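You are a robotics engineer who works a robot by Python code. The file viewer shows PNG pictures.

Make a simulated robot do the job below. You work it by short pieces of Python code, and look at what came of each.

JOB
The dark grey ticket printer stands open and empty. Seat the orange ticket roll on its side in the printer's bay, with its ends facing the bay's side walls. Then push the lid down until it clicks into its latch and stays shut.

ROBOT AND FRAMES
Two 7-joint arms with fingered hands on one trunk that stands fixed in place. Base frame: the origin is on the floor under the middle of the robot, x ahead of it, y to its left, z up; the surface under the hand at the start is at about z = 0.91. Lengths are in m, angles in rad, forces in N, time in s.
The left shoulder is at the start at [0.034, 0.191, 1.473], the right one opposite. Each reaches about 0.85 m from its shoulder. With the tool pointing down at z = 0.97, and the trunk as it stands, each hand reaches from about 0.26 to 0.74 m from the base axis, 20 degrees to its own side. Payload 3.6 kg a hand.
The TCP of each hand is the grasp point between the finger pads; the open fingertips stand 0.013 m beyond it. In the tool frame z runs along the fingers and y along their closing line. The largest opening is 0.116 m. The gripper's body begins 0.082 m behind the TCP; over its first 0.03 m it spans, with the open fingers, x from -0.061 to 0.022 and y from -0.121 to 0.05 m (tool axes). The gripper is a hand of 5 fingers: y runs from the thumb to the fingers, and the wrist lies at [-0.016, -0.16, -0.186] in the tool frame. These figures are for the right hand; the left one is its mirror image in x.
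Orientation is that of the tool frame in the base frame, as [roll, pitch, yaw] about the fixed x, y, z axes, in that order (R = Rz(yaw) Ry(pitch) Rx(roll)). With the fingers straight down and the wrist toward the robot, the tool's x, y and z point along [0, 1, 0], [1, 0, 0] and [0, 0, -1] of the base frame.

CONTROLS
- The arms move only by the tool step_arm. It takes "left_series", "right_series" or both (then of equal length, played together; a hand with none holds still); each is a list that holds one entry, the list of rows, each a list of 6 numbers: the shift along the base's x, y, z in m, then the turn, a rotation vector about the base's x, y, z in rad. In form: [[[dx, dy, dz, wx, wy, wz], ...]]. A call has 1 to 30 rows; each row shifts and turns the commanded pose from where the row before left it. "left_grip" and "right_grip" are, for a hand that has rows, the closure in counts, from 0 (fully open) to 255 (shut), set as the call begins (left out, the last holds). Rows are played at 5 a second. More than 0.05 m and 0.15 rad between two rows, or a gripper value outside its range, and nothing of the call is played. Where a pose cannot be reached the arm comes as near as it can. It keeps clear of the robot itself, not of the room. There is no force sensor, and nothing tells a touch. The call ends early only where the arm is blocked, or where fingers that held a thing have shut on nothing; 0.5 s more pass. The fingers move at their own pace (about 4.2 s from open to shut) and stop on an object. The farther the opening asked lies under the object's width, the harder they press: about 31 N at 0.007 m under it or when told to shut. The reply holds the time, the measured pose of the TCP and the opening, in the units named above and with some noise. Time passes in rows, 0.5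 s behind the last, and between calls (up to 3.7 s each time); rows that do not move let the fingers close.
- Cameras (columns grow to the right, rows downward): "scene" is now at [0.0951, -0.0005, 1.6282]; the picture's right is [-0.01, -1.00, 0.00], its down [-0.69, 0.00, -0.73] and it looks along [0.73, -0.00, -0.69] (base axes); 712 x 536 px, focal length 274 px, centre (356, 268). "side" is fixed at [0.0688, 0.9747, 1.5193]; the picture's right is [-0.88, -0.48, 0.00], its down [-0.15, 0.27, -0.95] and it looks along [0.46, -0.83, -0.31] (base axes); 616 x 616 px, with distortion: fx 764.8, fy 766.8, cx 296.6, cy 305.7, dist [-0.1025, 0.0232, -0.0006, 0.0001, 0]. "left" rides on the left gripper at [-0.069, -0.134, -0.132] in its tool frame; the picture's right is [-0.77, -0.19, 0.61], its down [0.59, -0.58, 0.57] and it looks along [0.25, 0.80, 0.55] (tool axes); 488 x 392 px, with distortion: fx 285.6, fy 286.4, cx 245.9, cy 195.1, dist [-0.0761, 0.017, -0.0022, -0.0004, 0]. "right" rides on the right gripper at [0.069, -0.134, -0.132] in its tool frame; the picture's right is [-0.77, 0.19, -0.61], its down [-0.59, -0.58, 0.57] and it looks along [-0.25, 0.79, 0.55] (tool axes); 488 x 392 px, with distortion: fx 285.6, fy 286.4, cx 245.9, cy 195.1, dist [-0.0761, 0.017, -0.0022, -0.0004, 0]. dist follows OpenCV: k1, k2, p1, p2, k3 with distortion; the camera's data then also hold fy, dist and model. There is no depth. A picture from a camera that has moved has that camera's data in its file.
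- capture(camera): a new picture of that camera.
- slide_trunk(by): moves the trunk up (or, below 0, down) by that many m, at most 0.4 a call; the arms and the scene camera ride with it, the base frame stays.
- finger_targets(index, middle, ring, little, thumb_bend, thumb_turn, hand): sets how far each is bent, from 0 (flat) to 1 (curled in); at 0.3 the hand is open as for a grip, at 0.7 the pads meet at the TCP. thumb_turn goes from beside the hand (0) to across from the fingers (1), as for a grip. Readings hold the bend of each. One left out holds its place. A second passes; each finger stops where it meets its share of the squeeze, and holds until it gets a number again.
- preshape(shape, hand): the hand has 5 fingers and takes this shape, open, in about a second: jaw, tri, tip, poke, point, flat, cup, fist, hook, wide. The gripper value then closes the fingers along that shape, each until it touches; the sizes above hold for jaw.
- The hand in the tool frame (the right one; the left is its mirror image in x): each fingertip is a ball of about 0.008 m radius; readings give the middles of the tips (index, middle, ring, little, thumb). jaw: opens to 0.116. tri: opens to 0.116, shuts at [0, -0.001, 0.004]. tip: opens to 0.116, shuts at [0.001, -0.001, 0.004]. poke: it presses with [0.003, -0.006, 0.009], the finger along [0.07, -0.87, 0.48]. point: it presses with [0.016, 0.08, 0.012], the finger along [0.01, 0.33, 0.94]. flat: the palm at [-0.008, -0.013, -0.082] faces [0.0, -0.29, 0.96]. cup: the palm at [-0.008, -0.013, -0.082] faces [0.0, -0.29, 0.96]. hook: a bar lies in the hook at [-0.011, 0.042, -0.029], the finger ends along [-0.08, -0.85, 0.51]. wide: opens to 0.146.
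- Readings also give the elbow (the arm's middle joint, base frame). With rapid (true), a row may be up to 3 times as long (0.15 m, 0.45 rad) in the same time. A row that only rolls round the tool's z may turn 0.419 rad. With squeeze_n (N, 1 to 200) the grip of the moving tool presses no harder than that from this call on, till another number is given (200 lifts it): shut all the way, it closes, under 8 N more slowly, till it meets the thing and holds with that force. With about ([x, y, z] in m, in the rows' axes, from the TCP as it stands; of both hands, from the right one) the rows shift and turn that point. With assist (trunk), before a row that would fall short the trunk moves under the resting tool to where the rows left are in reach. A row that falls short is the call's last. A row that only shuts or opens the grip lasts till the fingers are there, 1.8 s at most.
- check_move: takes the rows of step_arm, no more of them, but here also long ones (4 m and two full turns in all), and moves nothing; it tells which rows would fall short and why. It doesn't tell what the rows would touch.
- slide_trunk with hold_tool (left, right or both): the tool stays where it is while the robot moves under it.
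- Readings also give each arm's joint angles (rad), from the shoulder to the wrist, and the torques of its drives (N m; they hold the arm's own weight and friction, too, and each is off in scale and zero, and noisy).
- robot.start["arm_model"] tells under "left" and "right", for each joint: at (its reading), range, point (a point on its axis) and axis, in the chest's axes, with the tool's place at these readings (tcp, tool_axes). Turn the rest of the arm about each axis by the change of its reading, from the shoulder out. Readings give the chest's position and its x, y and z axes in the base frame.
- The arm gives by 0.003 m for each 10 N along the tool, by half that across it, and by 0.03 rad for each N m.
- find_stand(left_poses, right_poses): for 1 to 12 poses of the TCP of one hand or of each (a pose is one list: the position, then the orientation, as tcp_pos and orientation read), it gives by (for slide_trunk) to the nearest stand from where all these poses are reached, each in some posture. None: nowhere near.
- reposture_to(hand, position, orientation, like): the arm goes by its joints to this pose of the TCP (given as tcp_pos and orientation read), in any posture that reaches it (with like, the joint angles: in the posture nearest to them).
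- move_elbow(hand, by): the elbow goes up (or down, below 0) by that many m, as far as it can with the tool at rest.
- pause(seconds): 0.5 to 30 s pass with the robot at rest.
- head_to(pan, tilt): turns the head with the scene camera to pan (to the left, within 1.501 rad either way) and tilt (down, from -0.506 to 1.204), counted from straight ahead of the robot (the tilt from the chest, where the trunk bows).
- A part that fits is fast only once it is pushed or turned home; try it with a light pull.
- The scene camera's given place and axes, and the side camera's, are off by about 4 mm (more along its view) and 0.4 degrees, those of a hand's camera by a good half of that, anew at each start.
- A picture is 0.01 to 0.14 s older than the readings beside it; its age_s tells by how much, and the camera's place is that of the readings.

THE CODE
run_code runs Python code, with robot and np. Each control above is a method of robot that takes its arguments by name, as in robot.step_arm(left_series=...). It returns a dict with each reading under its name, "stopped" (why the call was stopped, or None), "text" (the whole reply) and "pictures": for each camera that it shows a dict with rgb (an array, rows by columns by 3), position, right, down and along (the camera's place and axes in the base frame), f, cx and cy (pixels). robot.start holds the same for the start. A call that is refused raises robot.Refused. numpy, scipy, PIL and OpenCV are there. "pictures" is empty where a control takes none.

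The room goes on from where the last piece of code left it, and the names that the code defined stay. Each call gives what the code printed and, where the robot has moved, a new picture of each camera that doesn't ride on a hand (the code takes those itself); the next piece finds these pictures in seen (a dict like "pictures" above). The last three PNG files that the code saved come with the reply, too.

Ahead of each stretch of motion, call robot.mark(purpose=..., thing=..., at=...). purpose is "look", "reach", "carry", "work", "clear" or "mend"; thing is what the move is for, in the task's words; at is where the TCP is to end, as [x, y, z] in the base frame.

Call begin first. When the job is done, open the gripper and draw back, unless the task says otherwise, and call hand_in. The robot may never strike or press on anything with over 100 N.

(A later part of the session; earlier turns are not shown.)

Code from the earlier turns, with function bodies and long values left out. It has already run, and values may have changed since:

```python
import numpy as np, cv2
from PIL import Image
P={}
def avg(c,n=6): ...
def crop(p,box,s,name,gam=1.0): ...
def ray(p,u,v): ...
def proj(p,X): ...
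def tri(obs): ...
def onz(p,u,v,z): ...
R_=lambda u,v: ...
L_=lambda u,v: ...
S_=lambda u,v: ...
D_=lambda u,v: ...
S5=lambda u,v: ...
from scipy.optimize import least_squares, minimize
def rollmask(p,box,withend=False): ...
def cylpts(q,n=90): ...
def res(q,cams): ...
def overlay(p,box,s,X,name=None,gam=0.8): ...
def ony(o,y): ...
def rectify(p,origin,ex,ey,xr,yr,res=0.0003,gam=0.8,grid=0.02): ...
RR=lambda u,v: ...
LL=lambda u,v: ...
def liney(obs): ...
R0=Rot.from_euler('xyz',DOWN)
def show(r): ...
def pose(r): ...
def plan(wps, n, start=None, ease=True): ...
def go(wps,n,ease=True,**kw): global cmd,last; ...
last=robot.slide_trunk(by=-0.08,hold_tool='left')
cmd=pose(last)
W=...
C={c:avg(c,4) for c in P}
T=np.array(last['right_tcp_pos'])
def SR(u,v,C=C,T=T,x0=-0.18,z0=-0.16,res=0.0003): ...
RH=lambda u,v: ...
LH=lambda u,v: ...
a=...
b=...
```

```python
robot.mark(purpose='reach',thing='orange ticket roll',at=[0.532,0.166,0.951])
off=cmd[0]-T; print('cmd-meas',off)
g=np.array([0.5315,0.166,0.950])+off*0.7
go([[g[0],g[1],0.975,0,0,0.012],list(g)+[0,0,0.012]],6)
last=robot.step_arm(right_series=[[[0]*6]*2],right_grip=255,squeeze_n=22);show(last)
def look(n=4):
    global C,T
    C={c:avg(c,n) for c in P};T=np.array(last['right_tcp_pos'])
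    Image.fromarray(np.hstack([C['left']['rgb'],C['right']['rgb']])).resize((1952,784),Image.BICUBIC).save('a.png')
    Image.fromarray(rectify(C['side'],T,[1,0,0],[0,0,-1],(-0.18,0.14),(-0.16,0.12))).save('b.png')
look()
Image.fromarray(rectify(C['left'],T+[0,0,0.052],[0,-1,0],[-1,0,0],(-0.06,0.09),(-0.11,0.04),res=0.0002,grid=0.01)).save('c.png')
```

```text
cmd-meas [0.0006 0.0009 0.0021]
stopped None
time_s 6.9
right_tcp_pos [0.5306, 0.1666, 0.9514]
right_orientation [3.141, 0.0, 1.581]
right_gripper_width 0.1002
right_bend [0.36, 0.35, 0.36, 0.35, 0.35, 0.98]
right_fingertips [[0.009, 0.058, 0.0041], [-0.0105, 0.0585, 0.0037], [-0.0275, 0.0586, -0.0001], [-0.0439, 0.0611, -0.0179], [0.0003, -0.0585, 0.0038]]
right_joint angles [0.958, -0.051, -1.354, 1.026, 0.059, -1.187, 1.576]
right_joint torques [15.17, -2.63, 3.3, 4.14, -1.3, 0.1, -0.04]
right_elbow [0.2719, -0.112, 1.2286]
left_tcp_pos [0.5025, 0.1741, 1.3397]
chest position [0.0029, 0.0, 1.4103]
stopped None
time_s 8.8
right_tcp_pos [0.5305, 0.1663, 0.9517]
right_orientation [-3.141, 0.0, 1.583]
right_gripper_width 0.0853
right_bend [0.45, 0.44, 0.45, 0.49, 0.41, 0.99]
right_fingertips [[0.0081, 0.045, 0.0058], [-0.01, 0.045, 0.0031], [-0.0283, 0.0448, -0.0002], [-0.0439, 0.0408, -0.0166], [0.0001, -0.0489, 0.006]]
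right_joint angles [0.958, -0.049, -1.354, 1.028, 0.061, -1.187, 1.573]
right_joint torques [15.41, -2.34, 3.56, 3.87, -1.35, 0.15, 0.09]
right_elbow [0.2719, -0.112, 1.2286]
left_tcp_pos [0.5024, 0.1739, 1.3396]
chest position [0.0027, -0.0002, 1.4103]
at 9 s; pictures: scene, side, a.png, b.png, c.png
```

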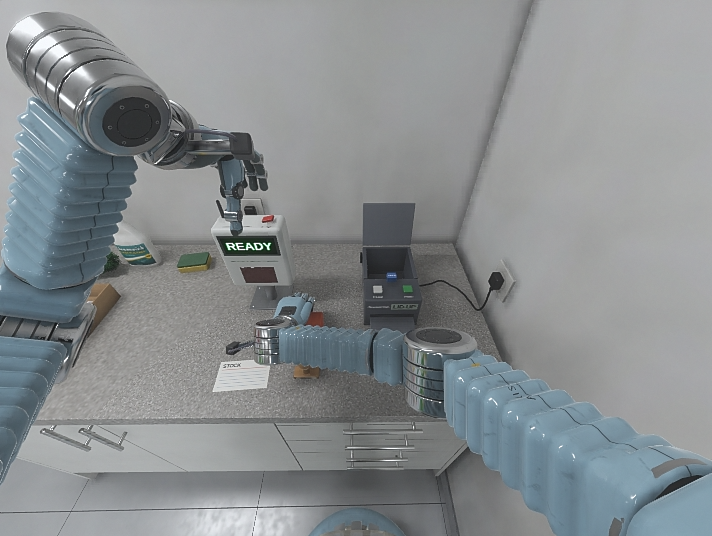

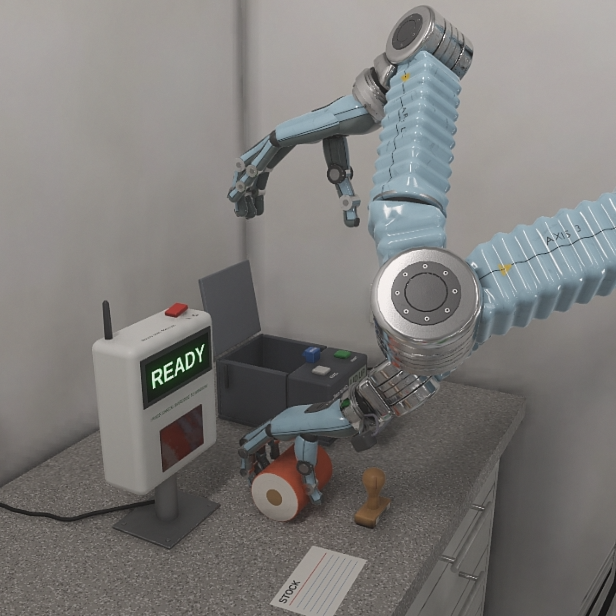

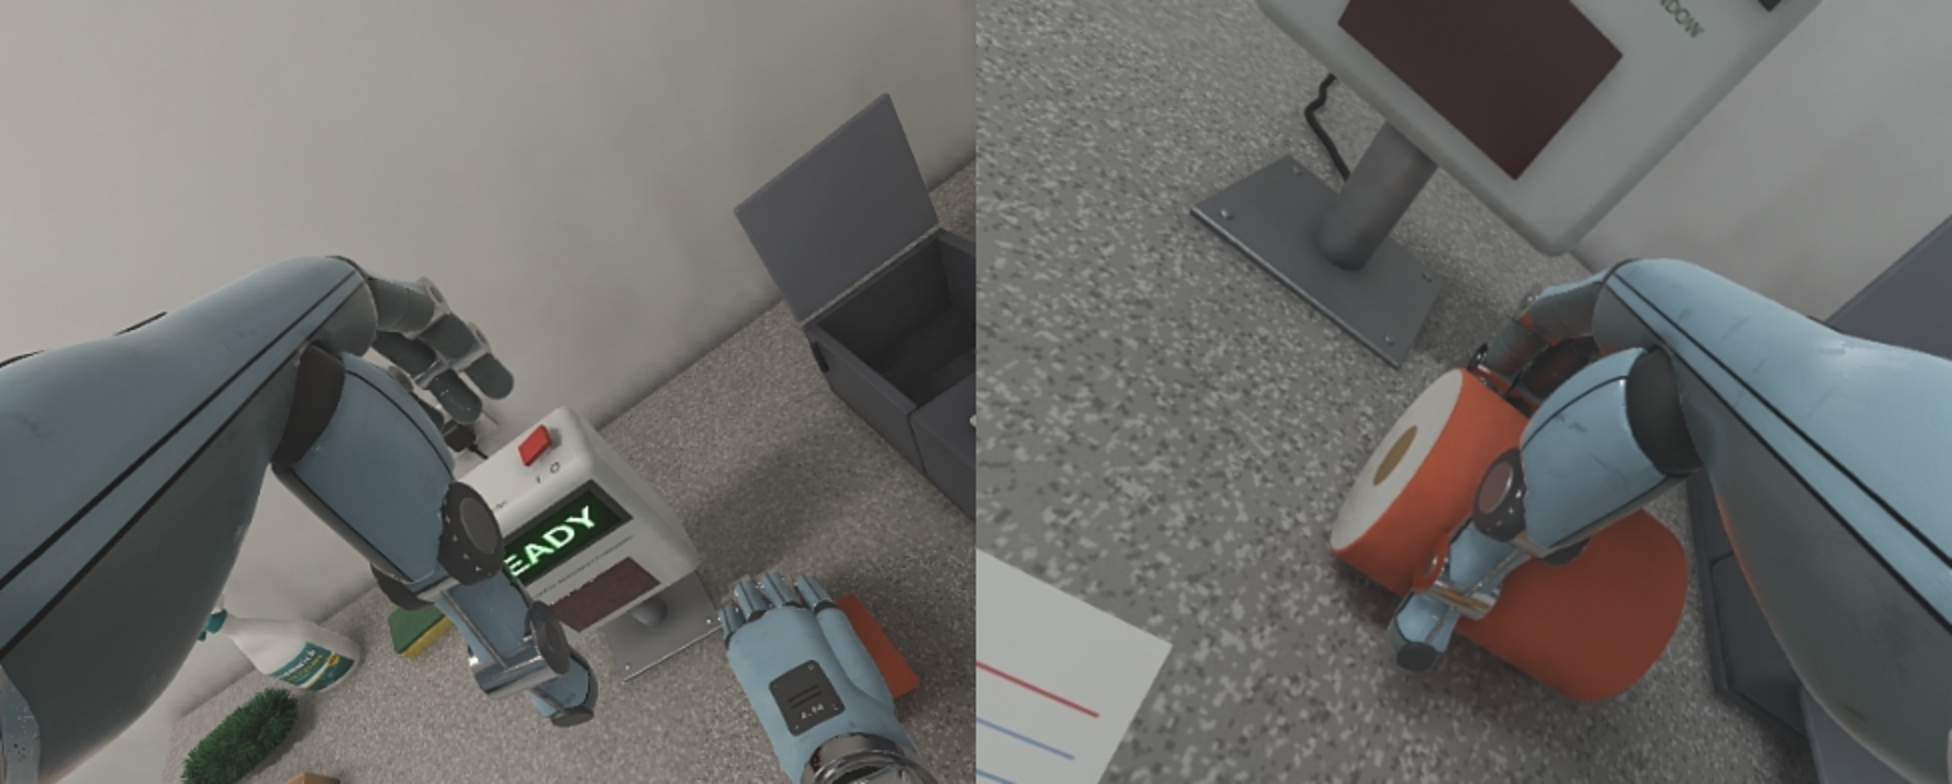

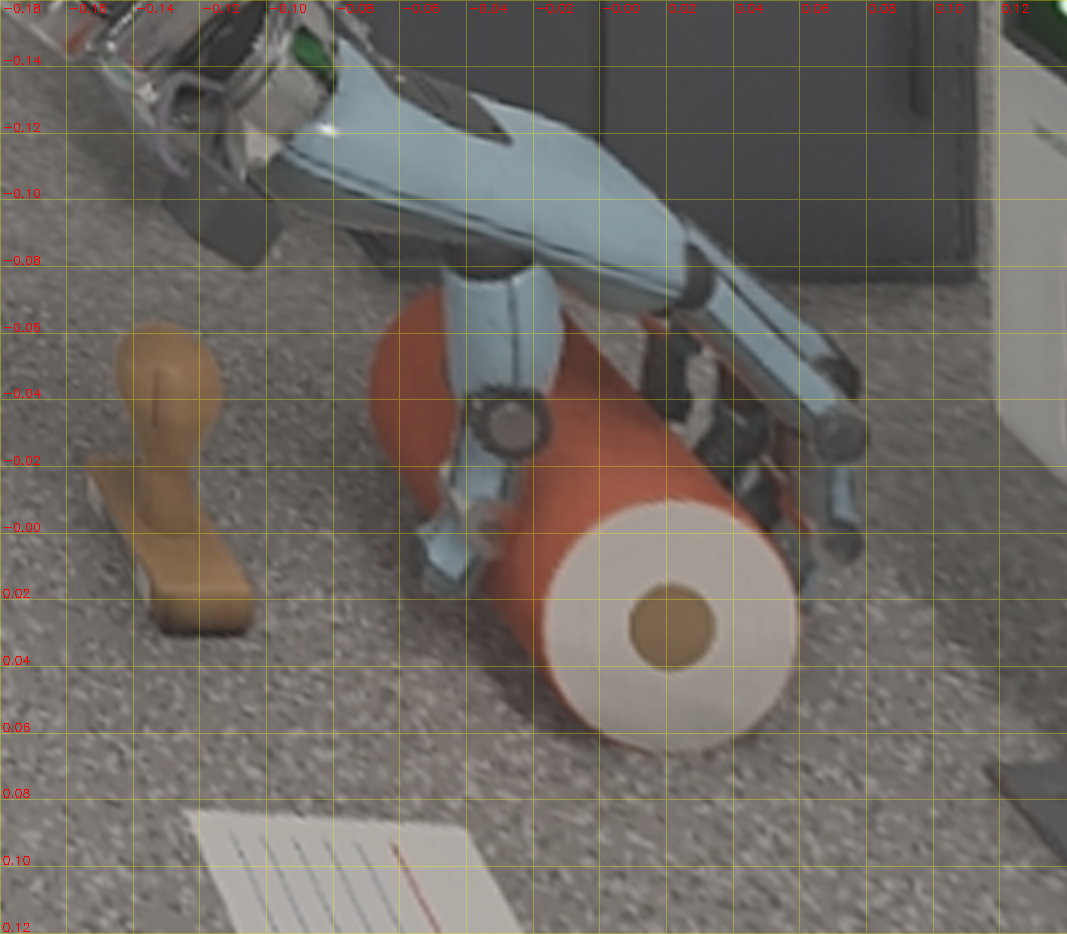

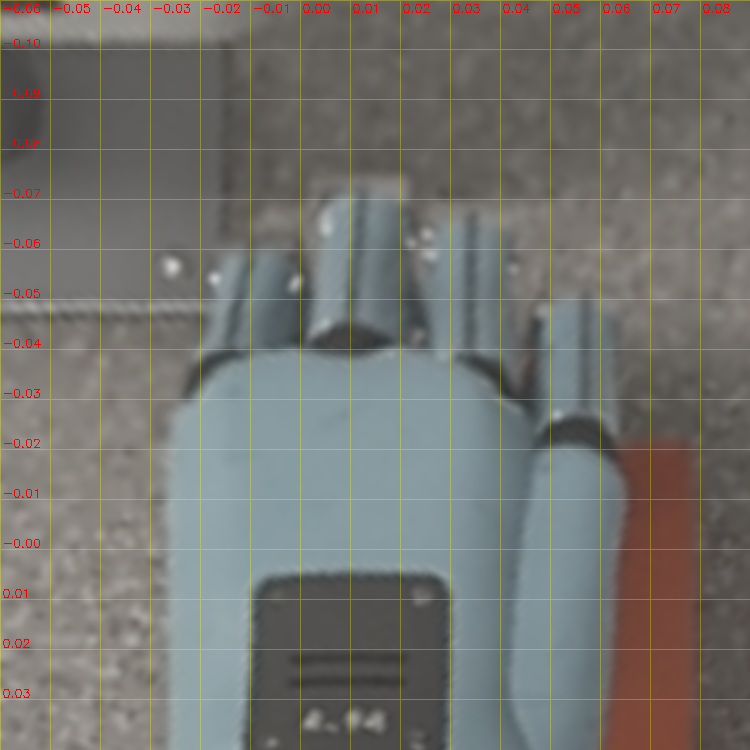

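```python
robot.mark(purpose='carry',thing='orange ticket roll',at=[0.702,-0.072,0.975])
Cg=C
go([[0.531,0.163,1.0,0,-0.02,0.01],[0.535,0.125,1.075,0,-0.08,0.006]],8)
look()
```

```text
stopped None
time_s 10.7
right_tcp_pos [0.5344, 0.1248, 1.0739]
right_orientation [3.063, -0.002, 1.581]
right_gripper_width 0.0853
right_bend [0.45, 0.44, 0.45, 0.49, 0.41, 0.99]
right_fingertips [[0.0078, 0.0451, 0.0046], [-0.0094, 0.0449, 0.0048], [-0.0277, 0.0432, 0.0003], [-0.0439, 0.0408, -0.0166], [0.0001, -0.0489, 0.006]]
right_joint angles [1.096, 0.223, -1.316, 1.559, 0.169, -1.487, 1.567]
right_joint torques [17.96, -0.04, 6.12, 3.69, -2.06, 0.18, 0.01]
right_elbow [0.3188, -0.177, 1.2742]
left_tcp_pos [0.5026, 0.1738, 1.3396]
chest position [0.003, -0.0002, 1.4096]
at 11 s; pictures: scene, side, a.png, b.png
```

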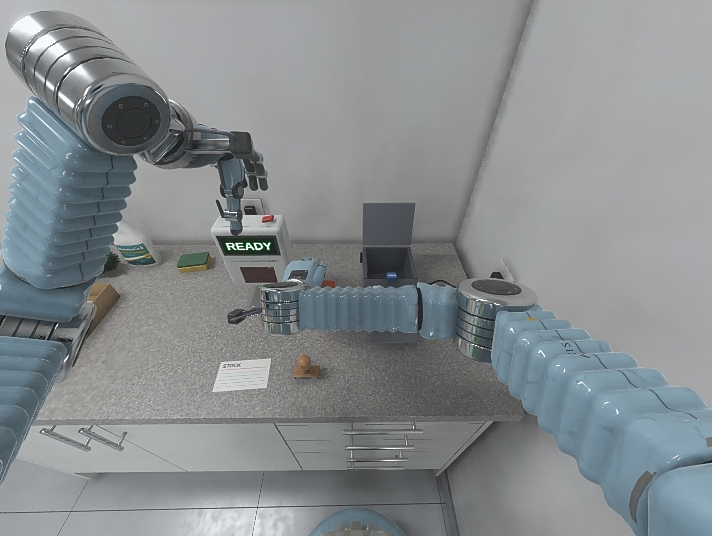

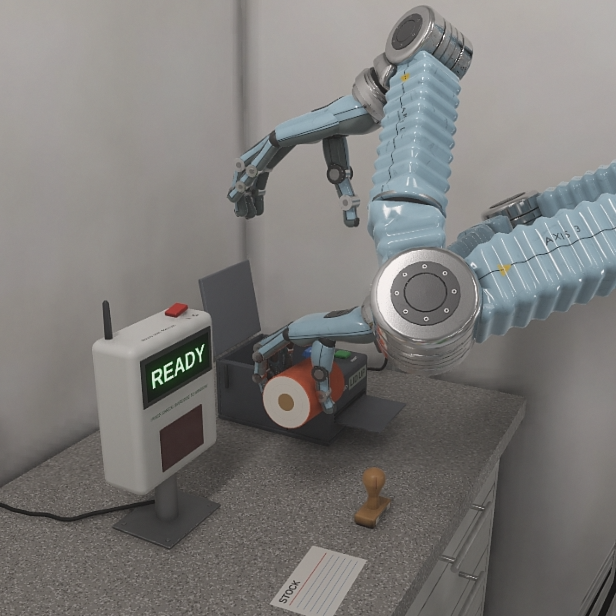

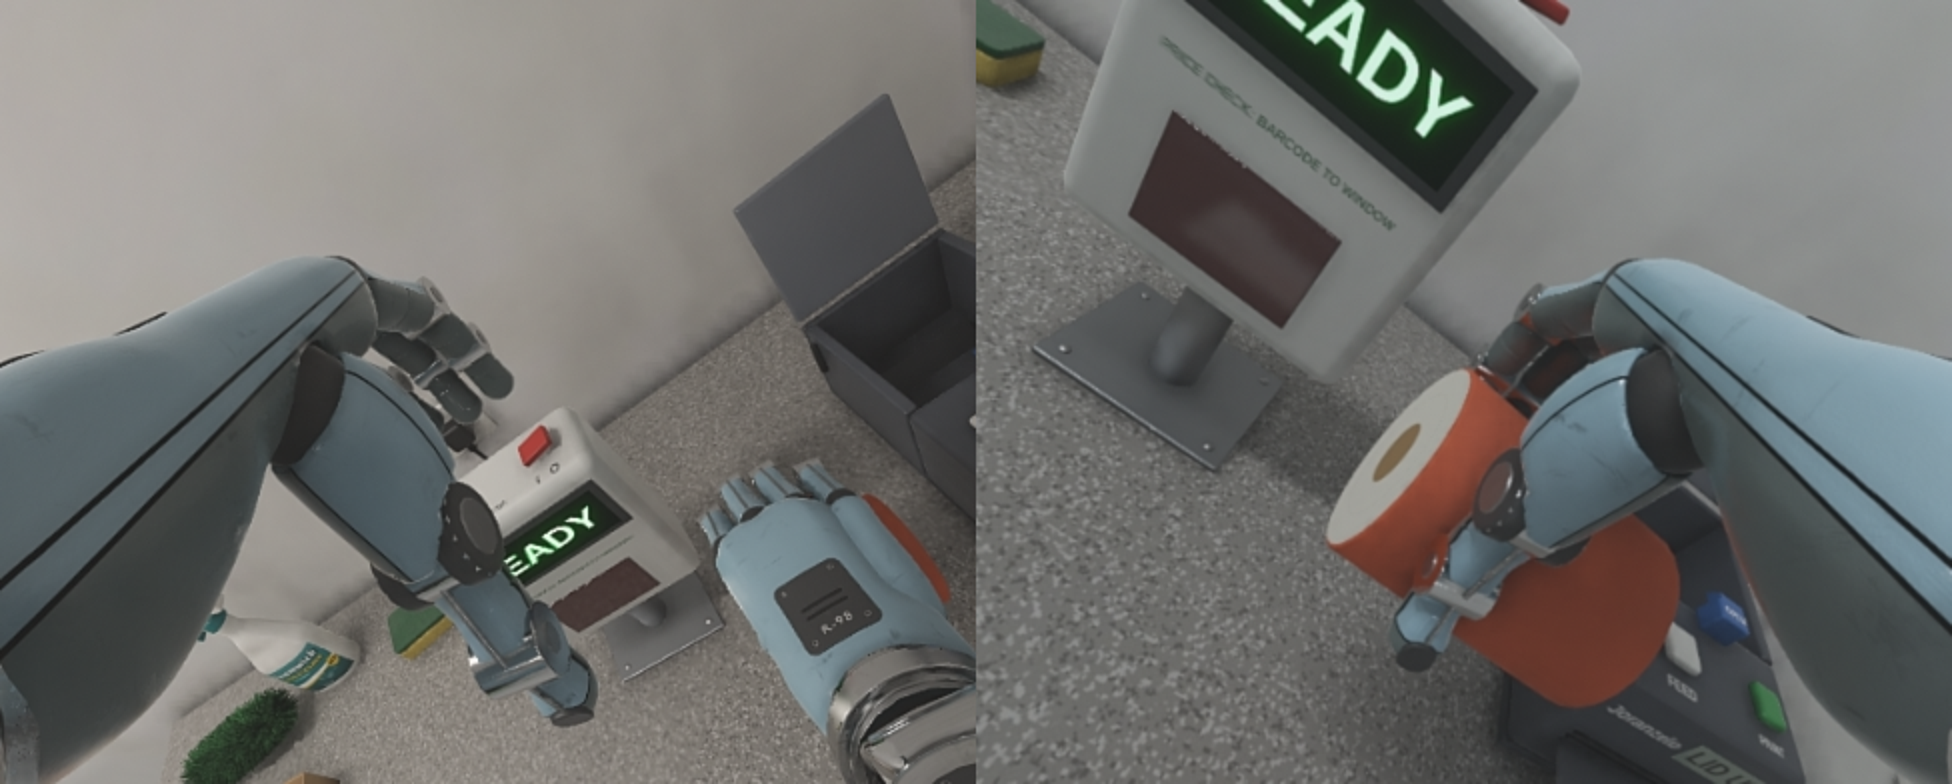

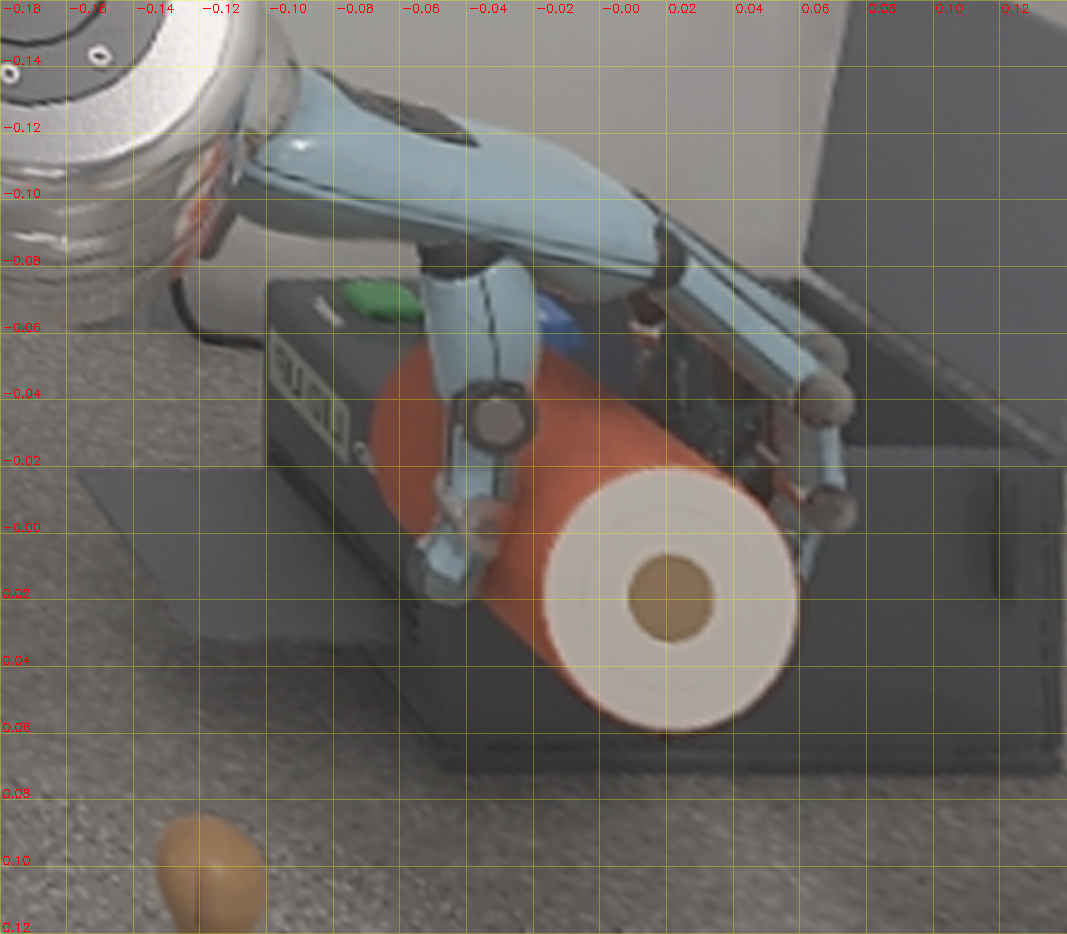

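```python
def cyl5(q,T,R,n=120,r=0.0375,L=0.102):
    c=q[:3];ax=np.array([1,q[3],q[4]]);ax/=np.linalg.norm(ax)
    e1=np.cross(ax,[0,0,1.]);e1/=np.linalg.norm(e1);e2=np.cross(ax,e1)
    t=np.linspace(0,2*np.pi,n,endpoint=False);k=np.outer(np.cos(t),e1)*r+np.outer(np.sin(t),e2)*r+c
    return T+R.apply(k+ax*L/2),T+R.apply(k-ax*L/2)
def inhand(p,T,R,cam=None):
    cam=cam or p
    a=p['rgb'].astype(int)
    M=((a[...,0]-a[...,1])>28)&(a[...,0]>1.55*a[...,1])
    M[:175]=0;M[:,:165]=0;M[:,365:]=0
    M=cv2.morphologyEx(M.astype(np.uint8),cv2.MORPH_OPEN,np.ones((2,2),np.uint8))
    yy,xx=np.nonzero(M);h=cv2.convexHull(np.stack([xx+.5,yy+.5],1).astype(np.float32))[:,0]
    h=h[(h[:,1]>262)]
    core=(a[...,0]-a[...,2]>30)&(a[...,0]<1.45*a[...,1]);core[:205]=0;core[250:]=0;core[:,:192]=0;core[:,228:]=0
    n,lab,st,ce=cv2.connectedComponentsWithStats(core.astype(np.uint8));cc=ce[1+np.argmax(st[1:,4])]+.5
    def rs(q):
        A,B=cyl5(q,T,R);H=cv2.convexHull(proj(cam,np.vstack([A,B])).astype(np.float32))
        return np.r_[[cv2.pointPolygonTest(H,(float(u),float(v)),True)-0.3 for u,v in h],(proj(cam,A.mean(0))[0]-cc)*2,(q[1]-0.0005)*1000]
    s=least_squares(rs,[-0.024,0.001,0.005,0,0],jac=lambda q:np.stack([(rs(q+e*3e-4)-rs(q-e*3e-4))/6e-4 for e in np.eye(5)],1))
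    return s.x,s.cost
T,Rm=pose(last)
print('on table',inhand(Cg['right'],T,Rm,C['right']))
qh,c_=inhand(C['right'],T,Rm);print('lifted',qh,c_)
X=np.vstack(cyl5(qh,T,Rm))
Image.fromarray(np.hstack([overlay(C['right'],(160,160,380,380),4,X),overlay(C['side'],(245,335,355,445),8,X)])).save('a.png')
```

```text
on table (array([-0.0229, -0.0009,  0.0019,  0.0072, -0.0026]), np.float64(4.261417384385465))
lifted [-0.023  -0.0008  0.0047  0.0435 -0.0413] 4.3938750600342535
at 11 s; pictures: a.png
```

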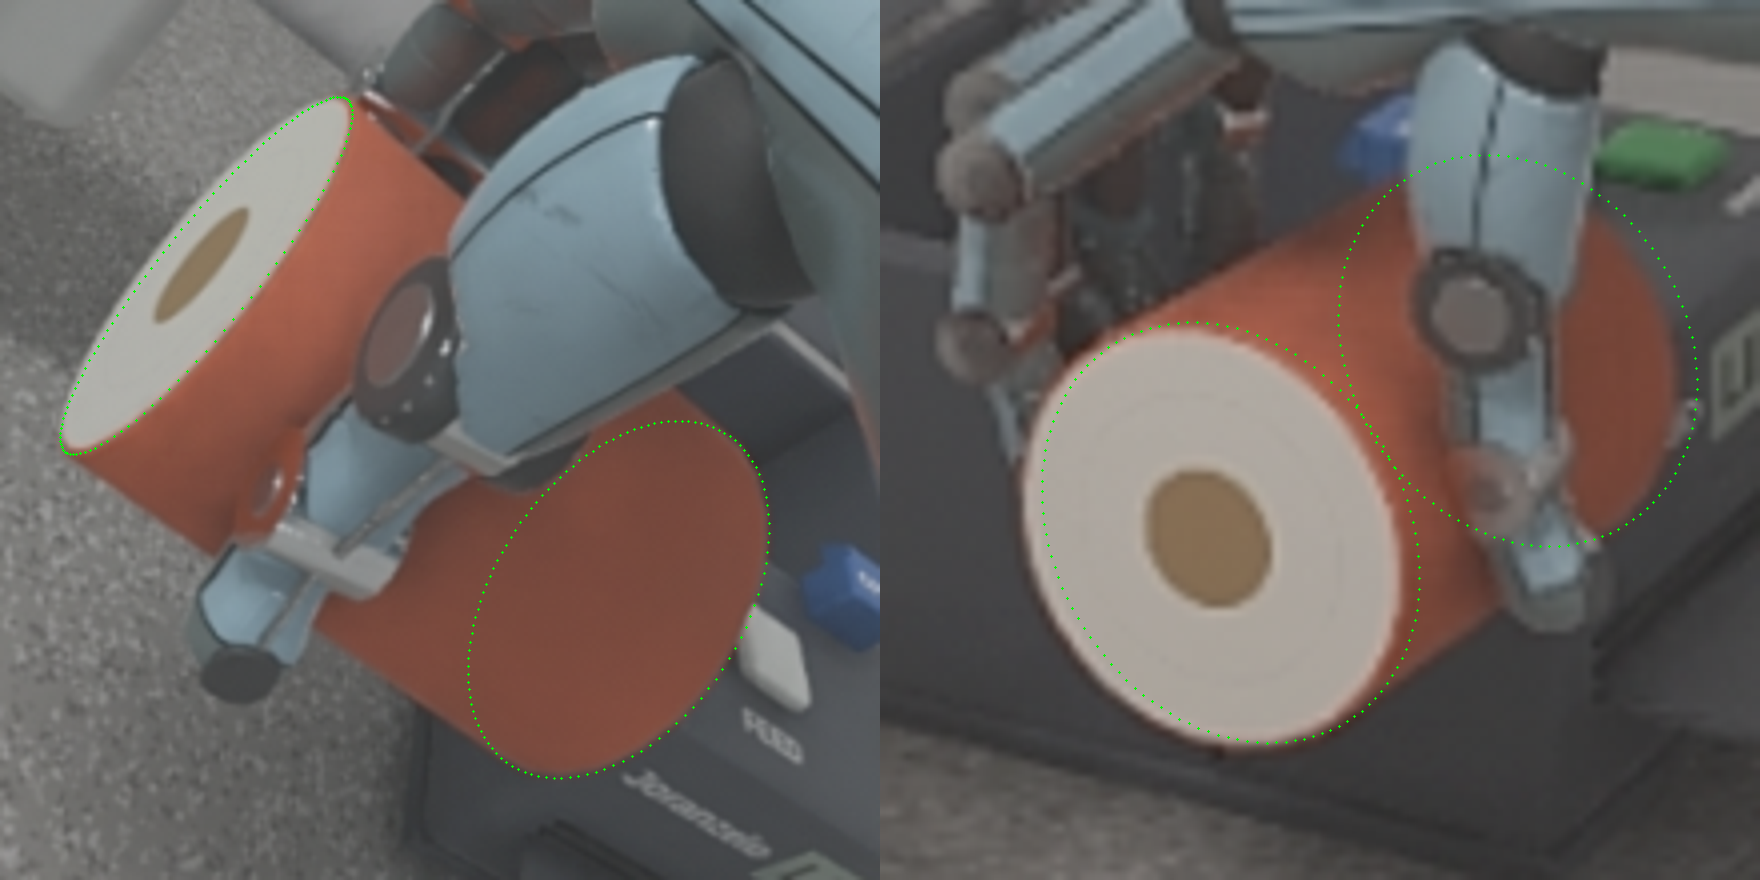

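```python
robot.mark(purpose='carry',thing='orange ticket roll',at=[0.702,-0.073,0.975])
go([[0.585,0.04,1.107,0,-0.14,0.01],[0.675,-0.06,1.107,0,-0.2,0.018],[0.702,-0.073,1.07,0,-0.21,0.02]],13)
look()
T,Rm=pose(last);qh,c_=inhand(C['right'],T,Rm);print(qh,c_)
A,B=cyl5(qh,T,Rm);print('ends',A.mean(0),B.mean(0))
def seg(a,b,n=40): return np.linspace(a,b,n)
rim=np.vstack([seg([0.638,-0.036,1.02],[0.771,-0.036,1.02]),seg([0.638,-0.166,1.02],[0.771,-0.166,1.02]),seg([0.638,-0.036,1.02],[0.638,-0.166,1.02]),seg([0.771,-0.036,1.02],[0.771,-0.166,1.02]),seg([0.6445,-0.088,1.032],[0.6445,-0.114,1.032],15)])
overlay(C['right'],(100,100,400,392),4,rim,'c.png',0.6)
```

```text
stopped None
time_s 14.3
right_tcp_pos [0.7014, -0.0745, 1.0698]
right_orientation [2.937, 0.0, 1.59]
right_gripper_width 0.0785
right_bend [0.45, 0.44, 0.45, 0.49, 0.41, 0.99]
right_fingertips [[0.0078, 0.0451, 0.0046], [-0.0094, 0.0449, 0.0048], [-0.0277, 0.0432, 0.0003], [-0.0439, 0.0408, -0.0166], [-0.0001, -0.0501, 0.0054]]
right_joint angles [1.052, 0.586, -1.257, 1.274, 0.154, -0.843, 1.435]
right_joint torques [21.7, 5.16, 7.42, 2.95, -1.67, 0.24, 0.05]
right_elbow [0.311, -0.2893, 1.303]
left_tcp_pos [0.5029, 0.1736, 1.3395]
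chest position [0.0034, 0.0001, 1.411]
[-0.0216 -0.0004  0.0063  0.0122 -0.0653] 7.9693955687486255
ends [ 0.7016 -0.0452  1.067 ] [ 0.7037 -0.147   1.0602]
at 14 s; pictures: scene, side, a.png, b.png, c.png
```

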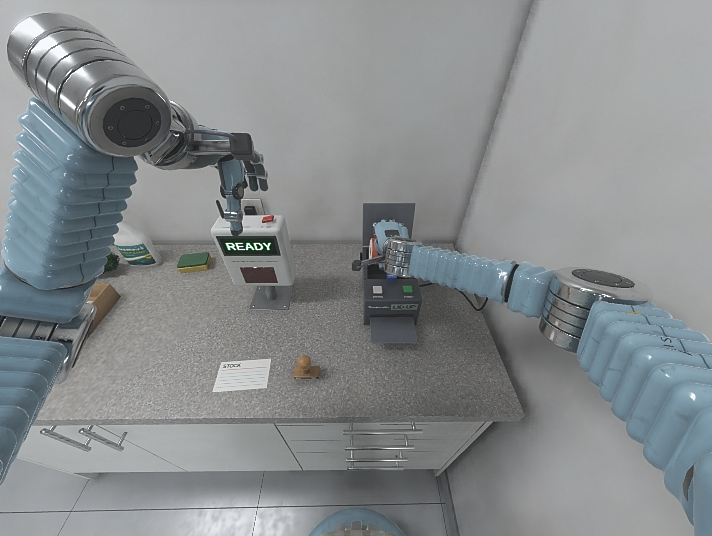

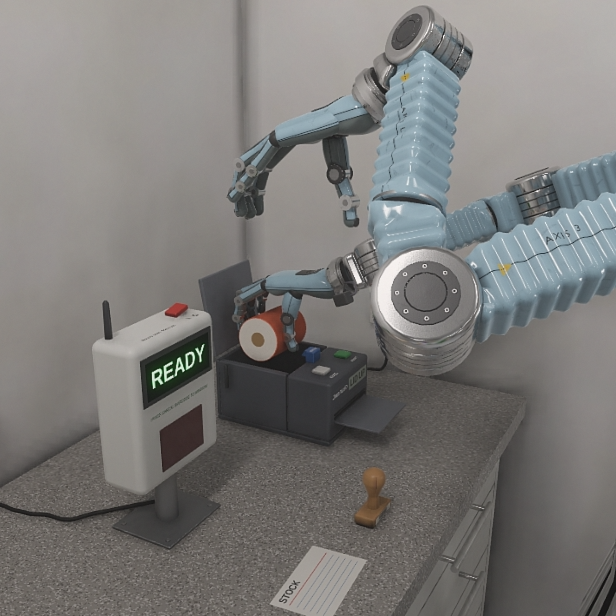

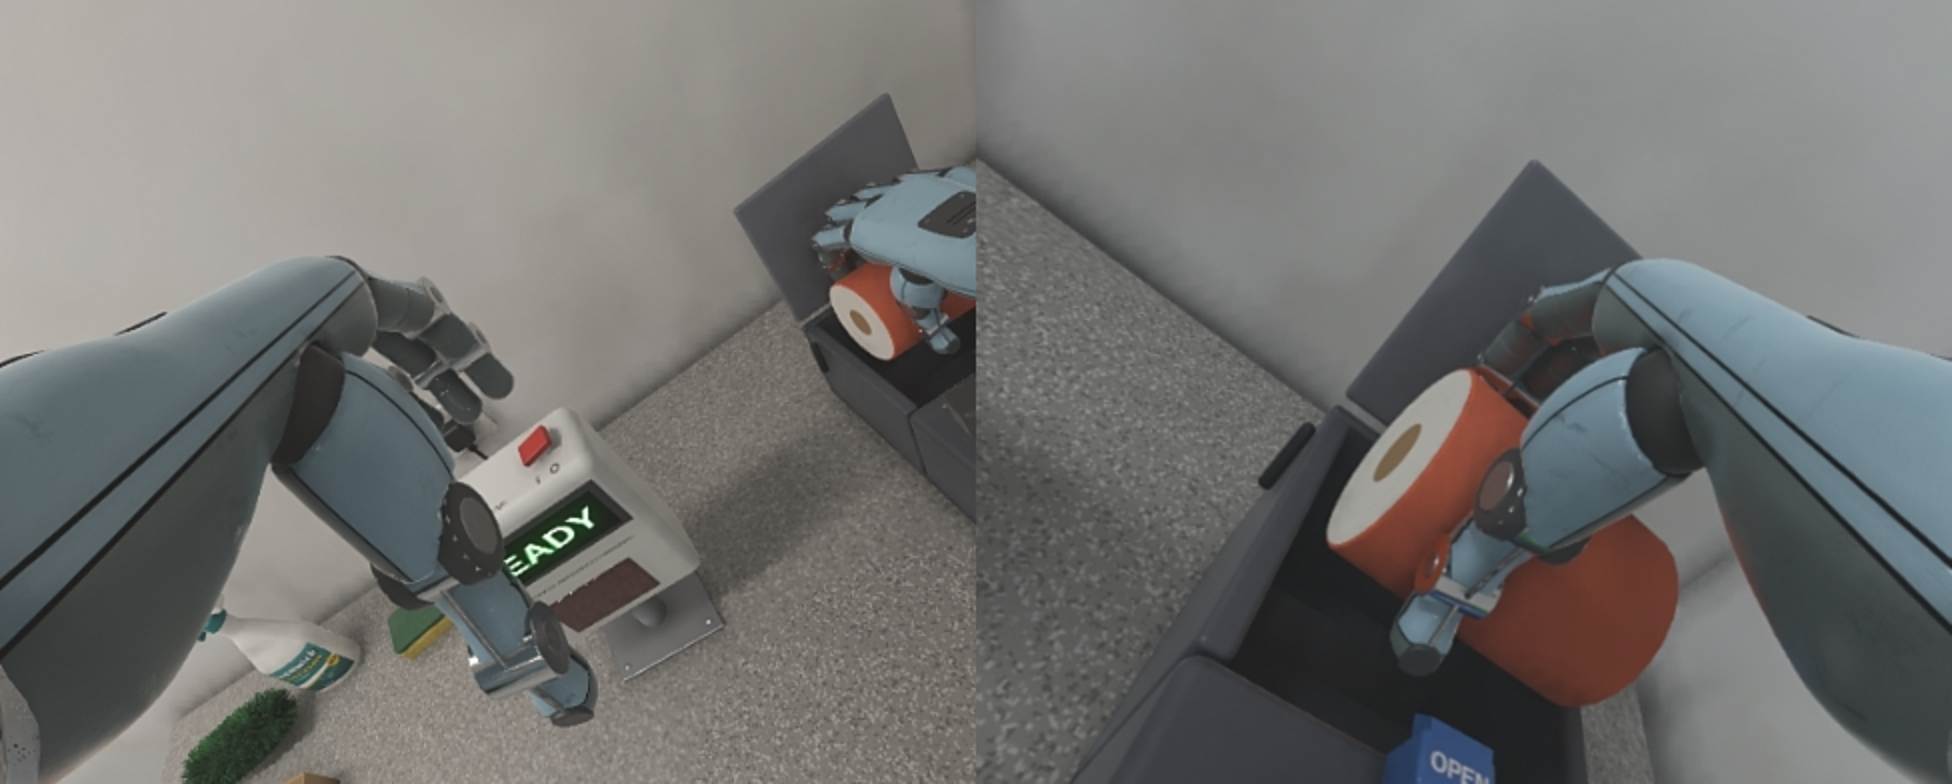

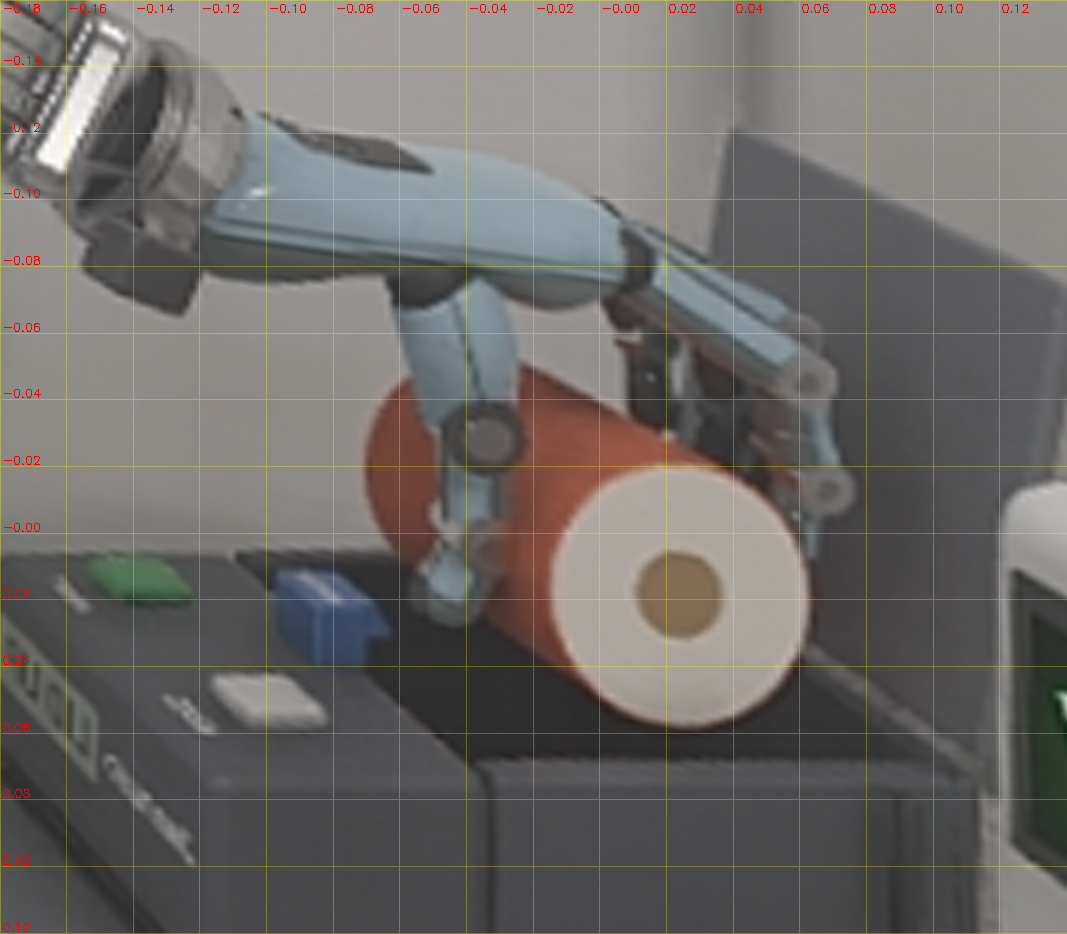

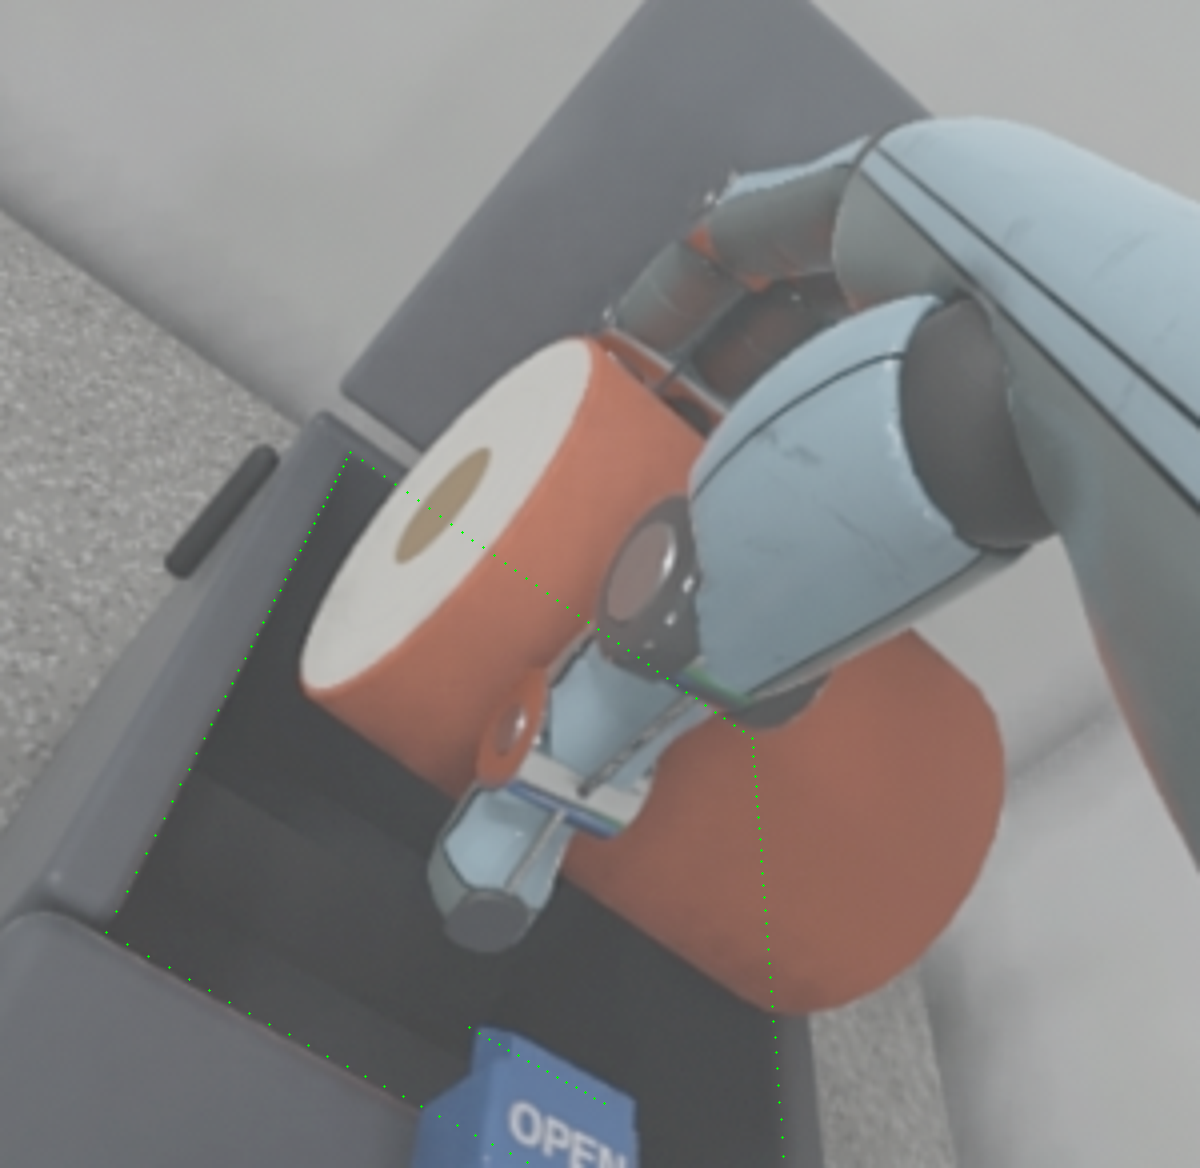

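```python
Ca=C
pr=avg('right',16)
a=pr['rgb'][260:392,120:290].astype(float).mean(2);lo,hi=np.percentile(a[40:90,40:90],[1,99]);print(lo,hi)
a=np.clip((a-lo+2)/(hi-lo+8)*255,0,255).astype(np.uint8)
Image.fromarray(a).resize((170*6,132*6),Image.BICUBIC).save('a.png')
```

```text
31.666666666666668 57.696666666665955
at 14 s; pictures: a.png
```

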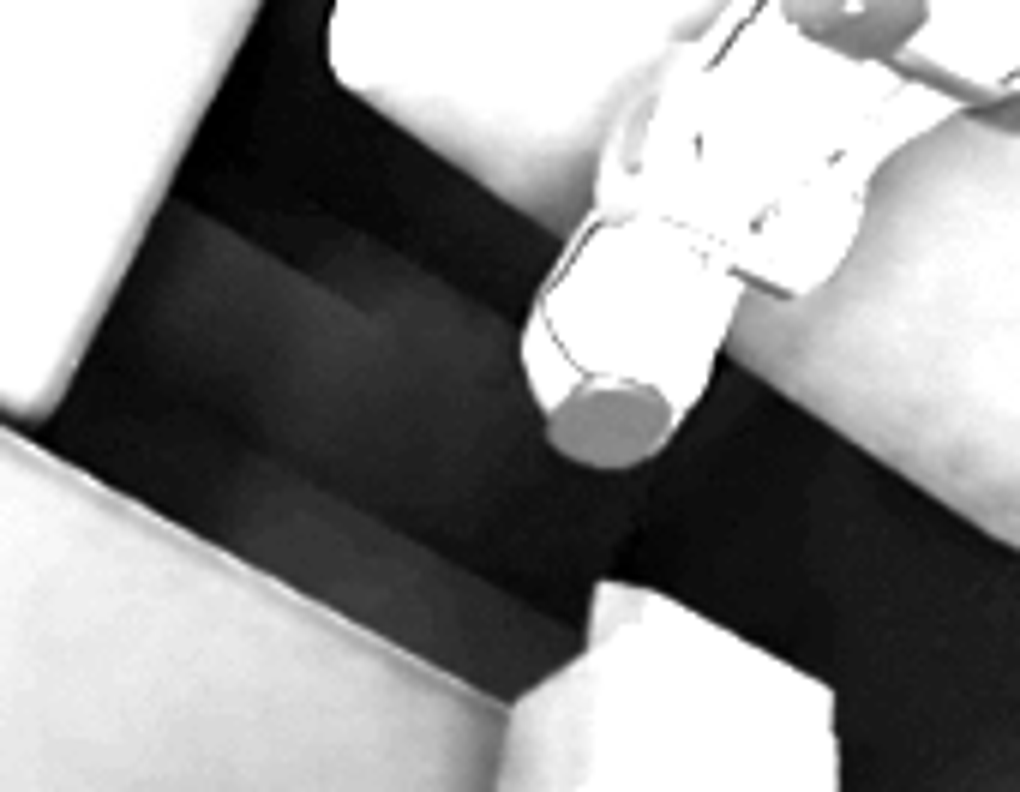

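```python
R2=lambda u,v:(pr,(120+u/6,260+v/6))
def linexz(obs):
    A=[];b=[]
    for p,uv in obs:
        o,r=ray(p,*uv);n=np.array([r[2],-r[0]]);n/=np.linalg.norm(n);A.append(n);b.append(n@o[[0,2]])
    return np.linalg.lstsq(np.array(A),np.array(b),rcond=None)[0]
for n,o in {'groove':[RR(310,468),RR(445,552),R2(300,470),R2(570,628)],'ridge':[RR(250,338),RR(380,415),R2(200,212),R2(370,320)],'back':[RR(400,372),RR(525,455),R2(370,238),R2(510,325)]}.items():
    print(n,linexz(o));print(np.array(liney(o)))
print(ony(R2(620,555),-0.166),ony(R2(650,490),-0.166))
print(ony(RR(255,280),-0.036),ony(RR(222,315),-0.036),ony(RR(90,415),-0.036))
```

```text
groove [0.7183 0.9233]
[[0.7222 0.72   0.7143 0.7086]
 [0.7227 0.7205 0.7148 0.7091]
 [0.7241 0.7212 0.7139 0.7067]
 [0.7231 0.7202 0.713  0.7058]]
ridge [0.7432 0.934 ]
[[0.7531 0.7506 0.7444 0.7381]
 [0.756  0.7534 0.7471 0.7408]
 [0.7591 0.7556 0.747  0.7383]
 [0.7584 0.7549 0.7463 0.7377]]
back [0.78   0.9106]
[[0.7766 0.7739 0.7672 0.7605]
 [0.7762 0.7735 0.7668 0.7601]
 [0.7751 0.7713 0.7621 0.7528]
 [0.775  0.7713 0.762  0.7527]]
[ 0.7445 -0.166   0.9123] [ 0.7549 -0.166   0.9195]
[ 0.7749 -0.036   0.9161] [ 0.7593 -0.036   0.9088] [ 0.6939 -0.036   0.918 ]
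at 14 s; pictures: none, as the robot has not moved
```

```python
robot.mark(purpose='carry',thing='orange ticket roll',at=[0.7025,-0.0735,0.967])
go([[0.703,-0.072,0.967,0,-0.21,0.01]],11)
look()
T,Rm=pose(last);qh,c_=inhand(C['right'],T,Rm);print(qh,c_)
A,B=cyl5(qh,T,Rm);print('ends',A.mean(0),B.mean(0))
overlay(C['right'],(100,100,400,392),4,rim,'c.png',0.6)
```

```text
stopped None
time_s 16.8
right_tcp_pos [0.7023, -0.0739, 0.9665]
right_orientation [2.93, -0.001, 1.583]
right_gripper_width 0.0785
right_bend [0.45, 0.44, 0.45, 0.49, 0.41, 0.99]
right_fingertips [[0.0078, 0.0451, 0.0046], [-0.0094, 0.0449, 0.0048], [-0.0277, 0.0432, 0.0003], [-0.0439, 0.0408, -0.0166], [-0.0005, -0.0505, 0.0057]]
right_joint angles [0.941, 0.387, -1.274, 0.906, -0.101, -0.635, 1.602]
right_joint torques [19.97, 2.72, 3.97, 2.41, -1.11, 0.06, -0.02]
right_elbow [0.2933, -0.24, 1.2454]
left_tcp_pos [0.5028, 0.1737, 1.3395]
chest position [0.003, -0.0001, 1.4101]
Traceback (most recent call last):
  File "code17", line 5, in <module>
    T,Rm=pose(last);qh,c_=inhand(C['right'],T,Rm);print(qh,c_)
                          ~~~~~~^^^^^^^^^^^^^^^^^
  File "code13", line 16, in inhand
    n,lab,st,ce=cv2.connectedComponentsWithStats(core.astype(np.uint8));cc=ce[1+np.argmax(st[1:,4])]+.5
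                                                                                ~~~~~~~~~^^^^^^^^^^
ValueError: attempt to get argmax of an empty sequence
at 17 s; pictures: scene, side, a.png, b.png
```

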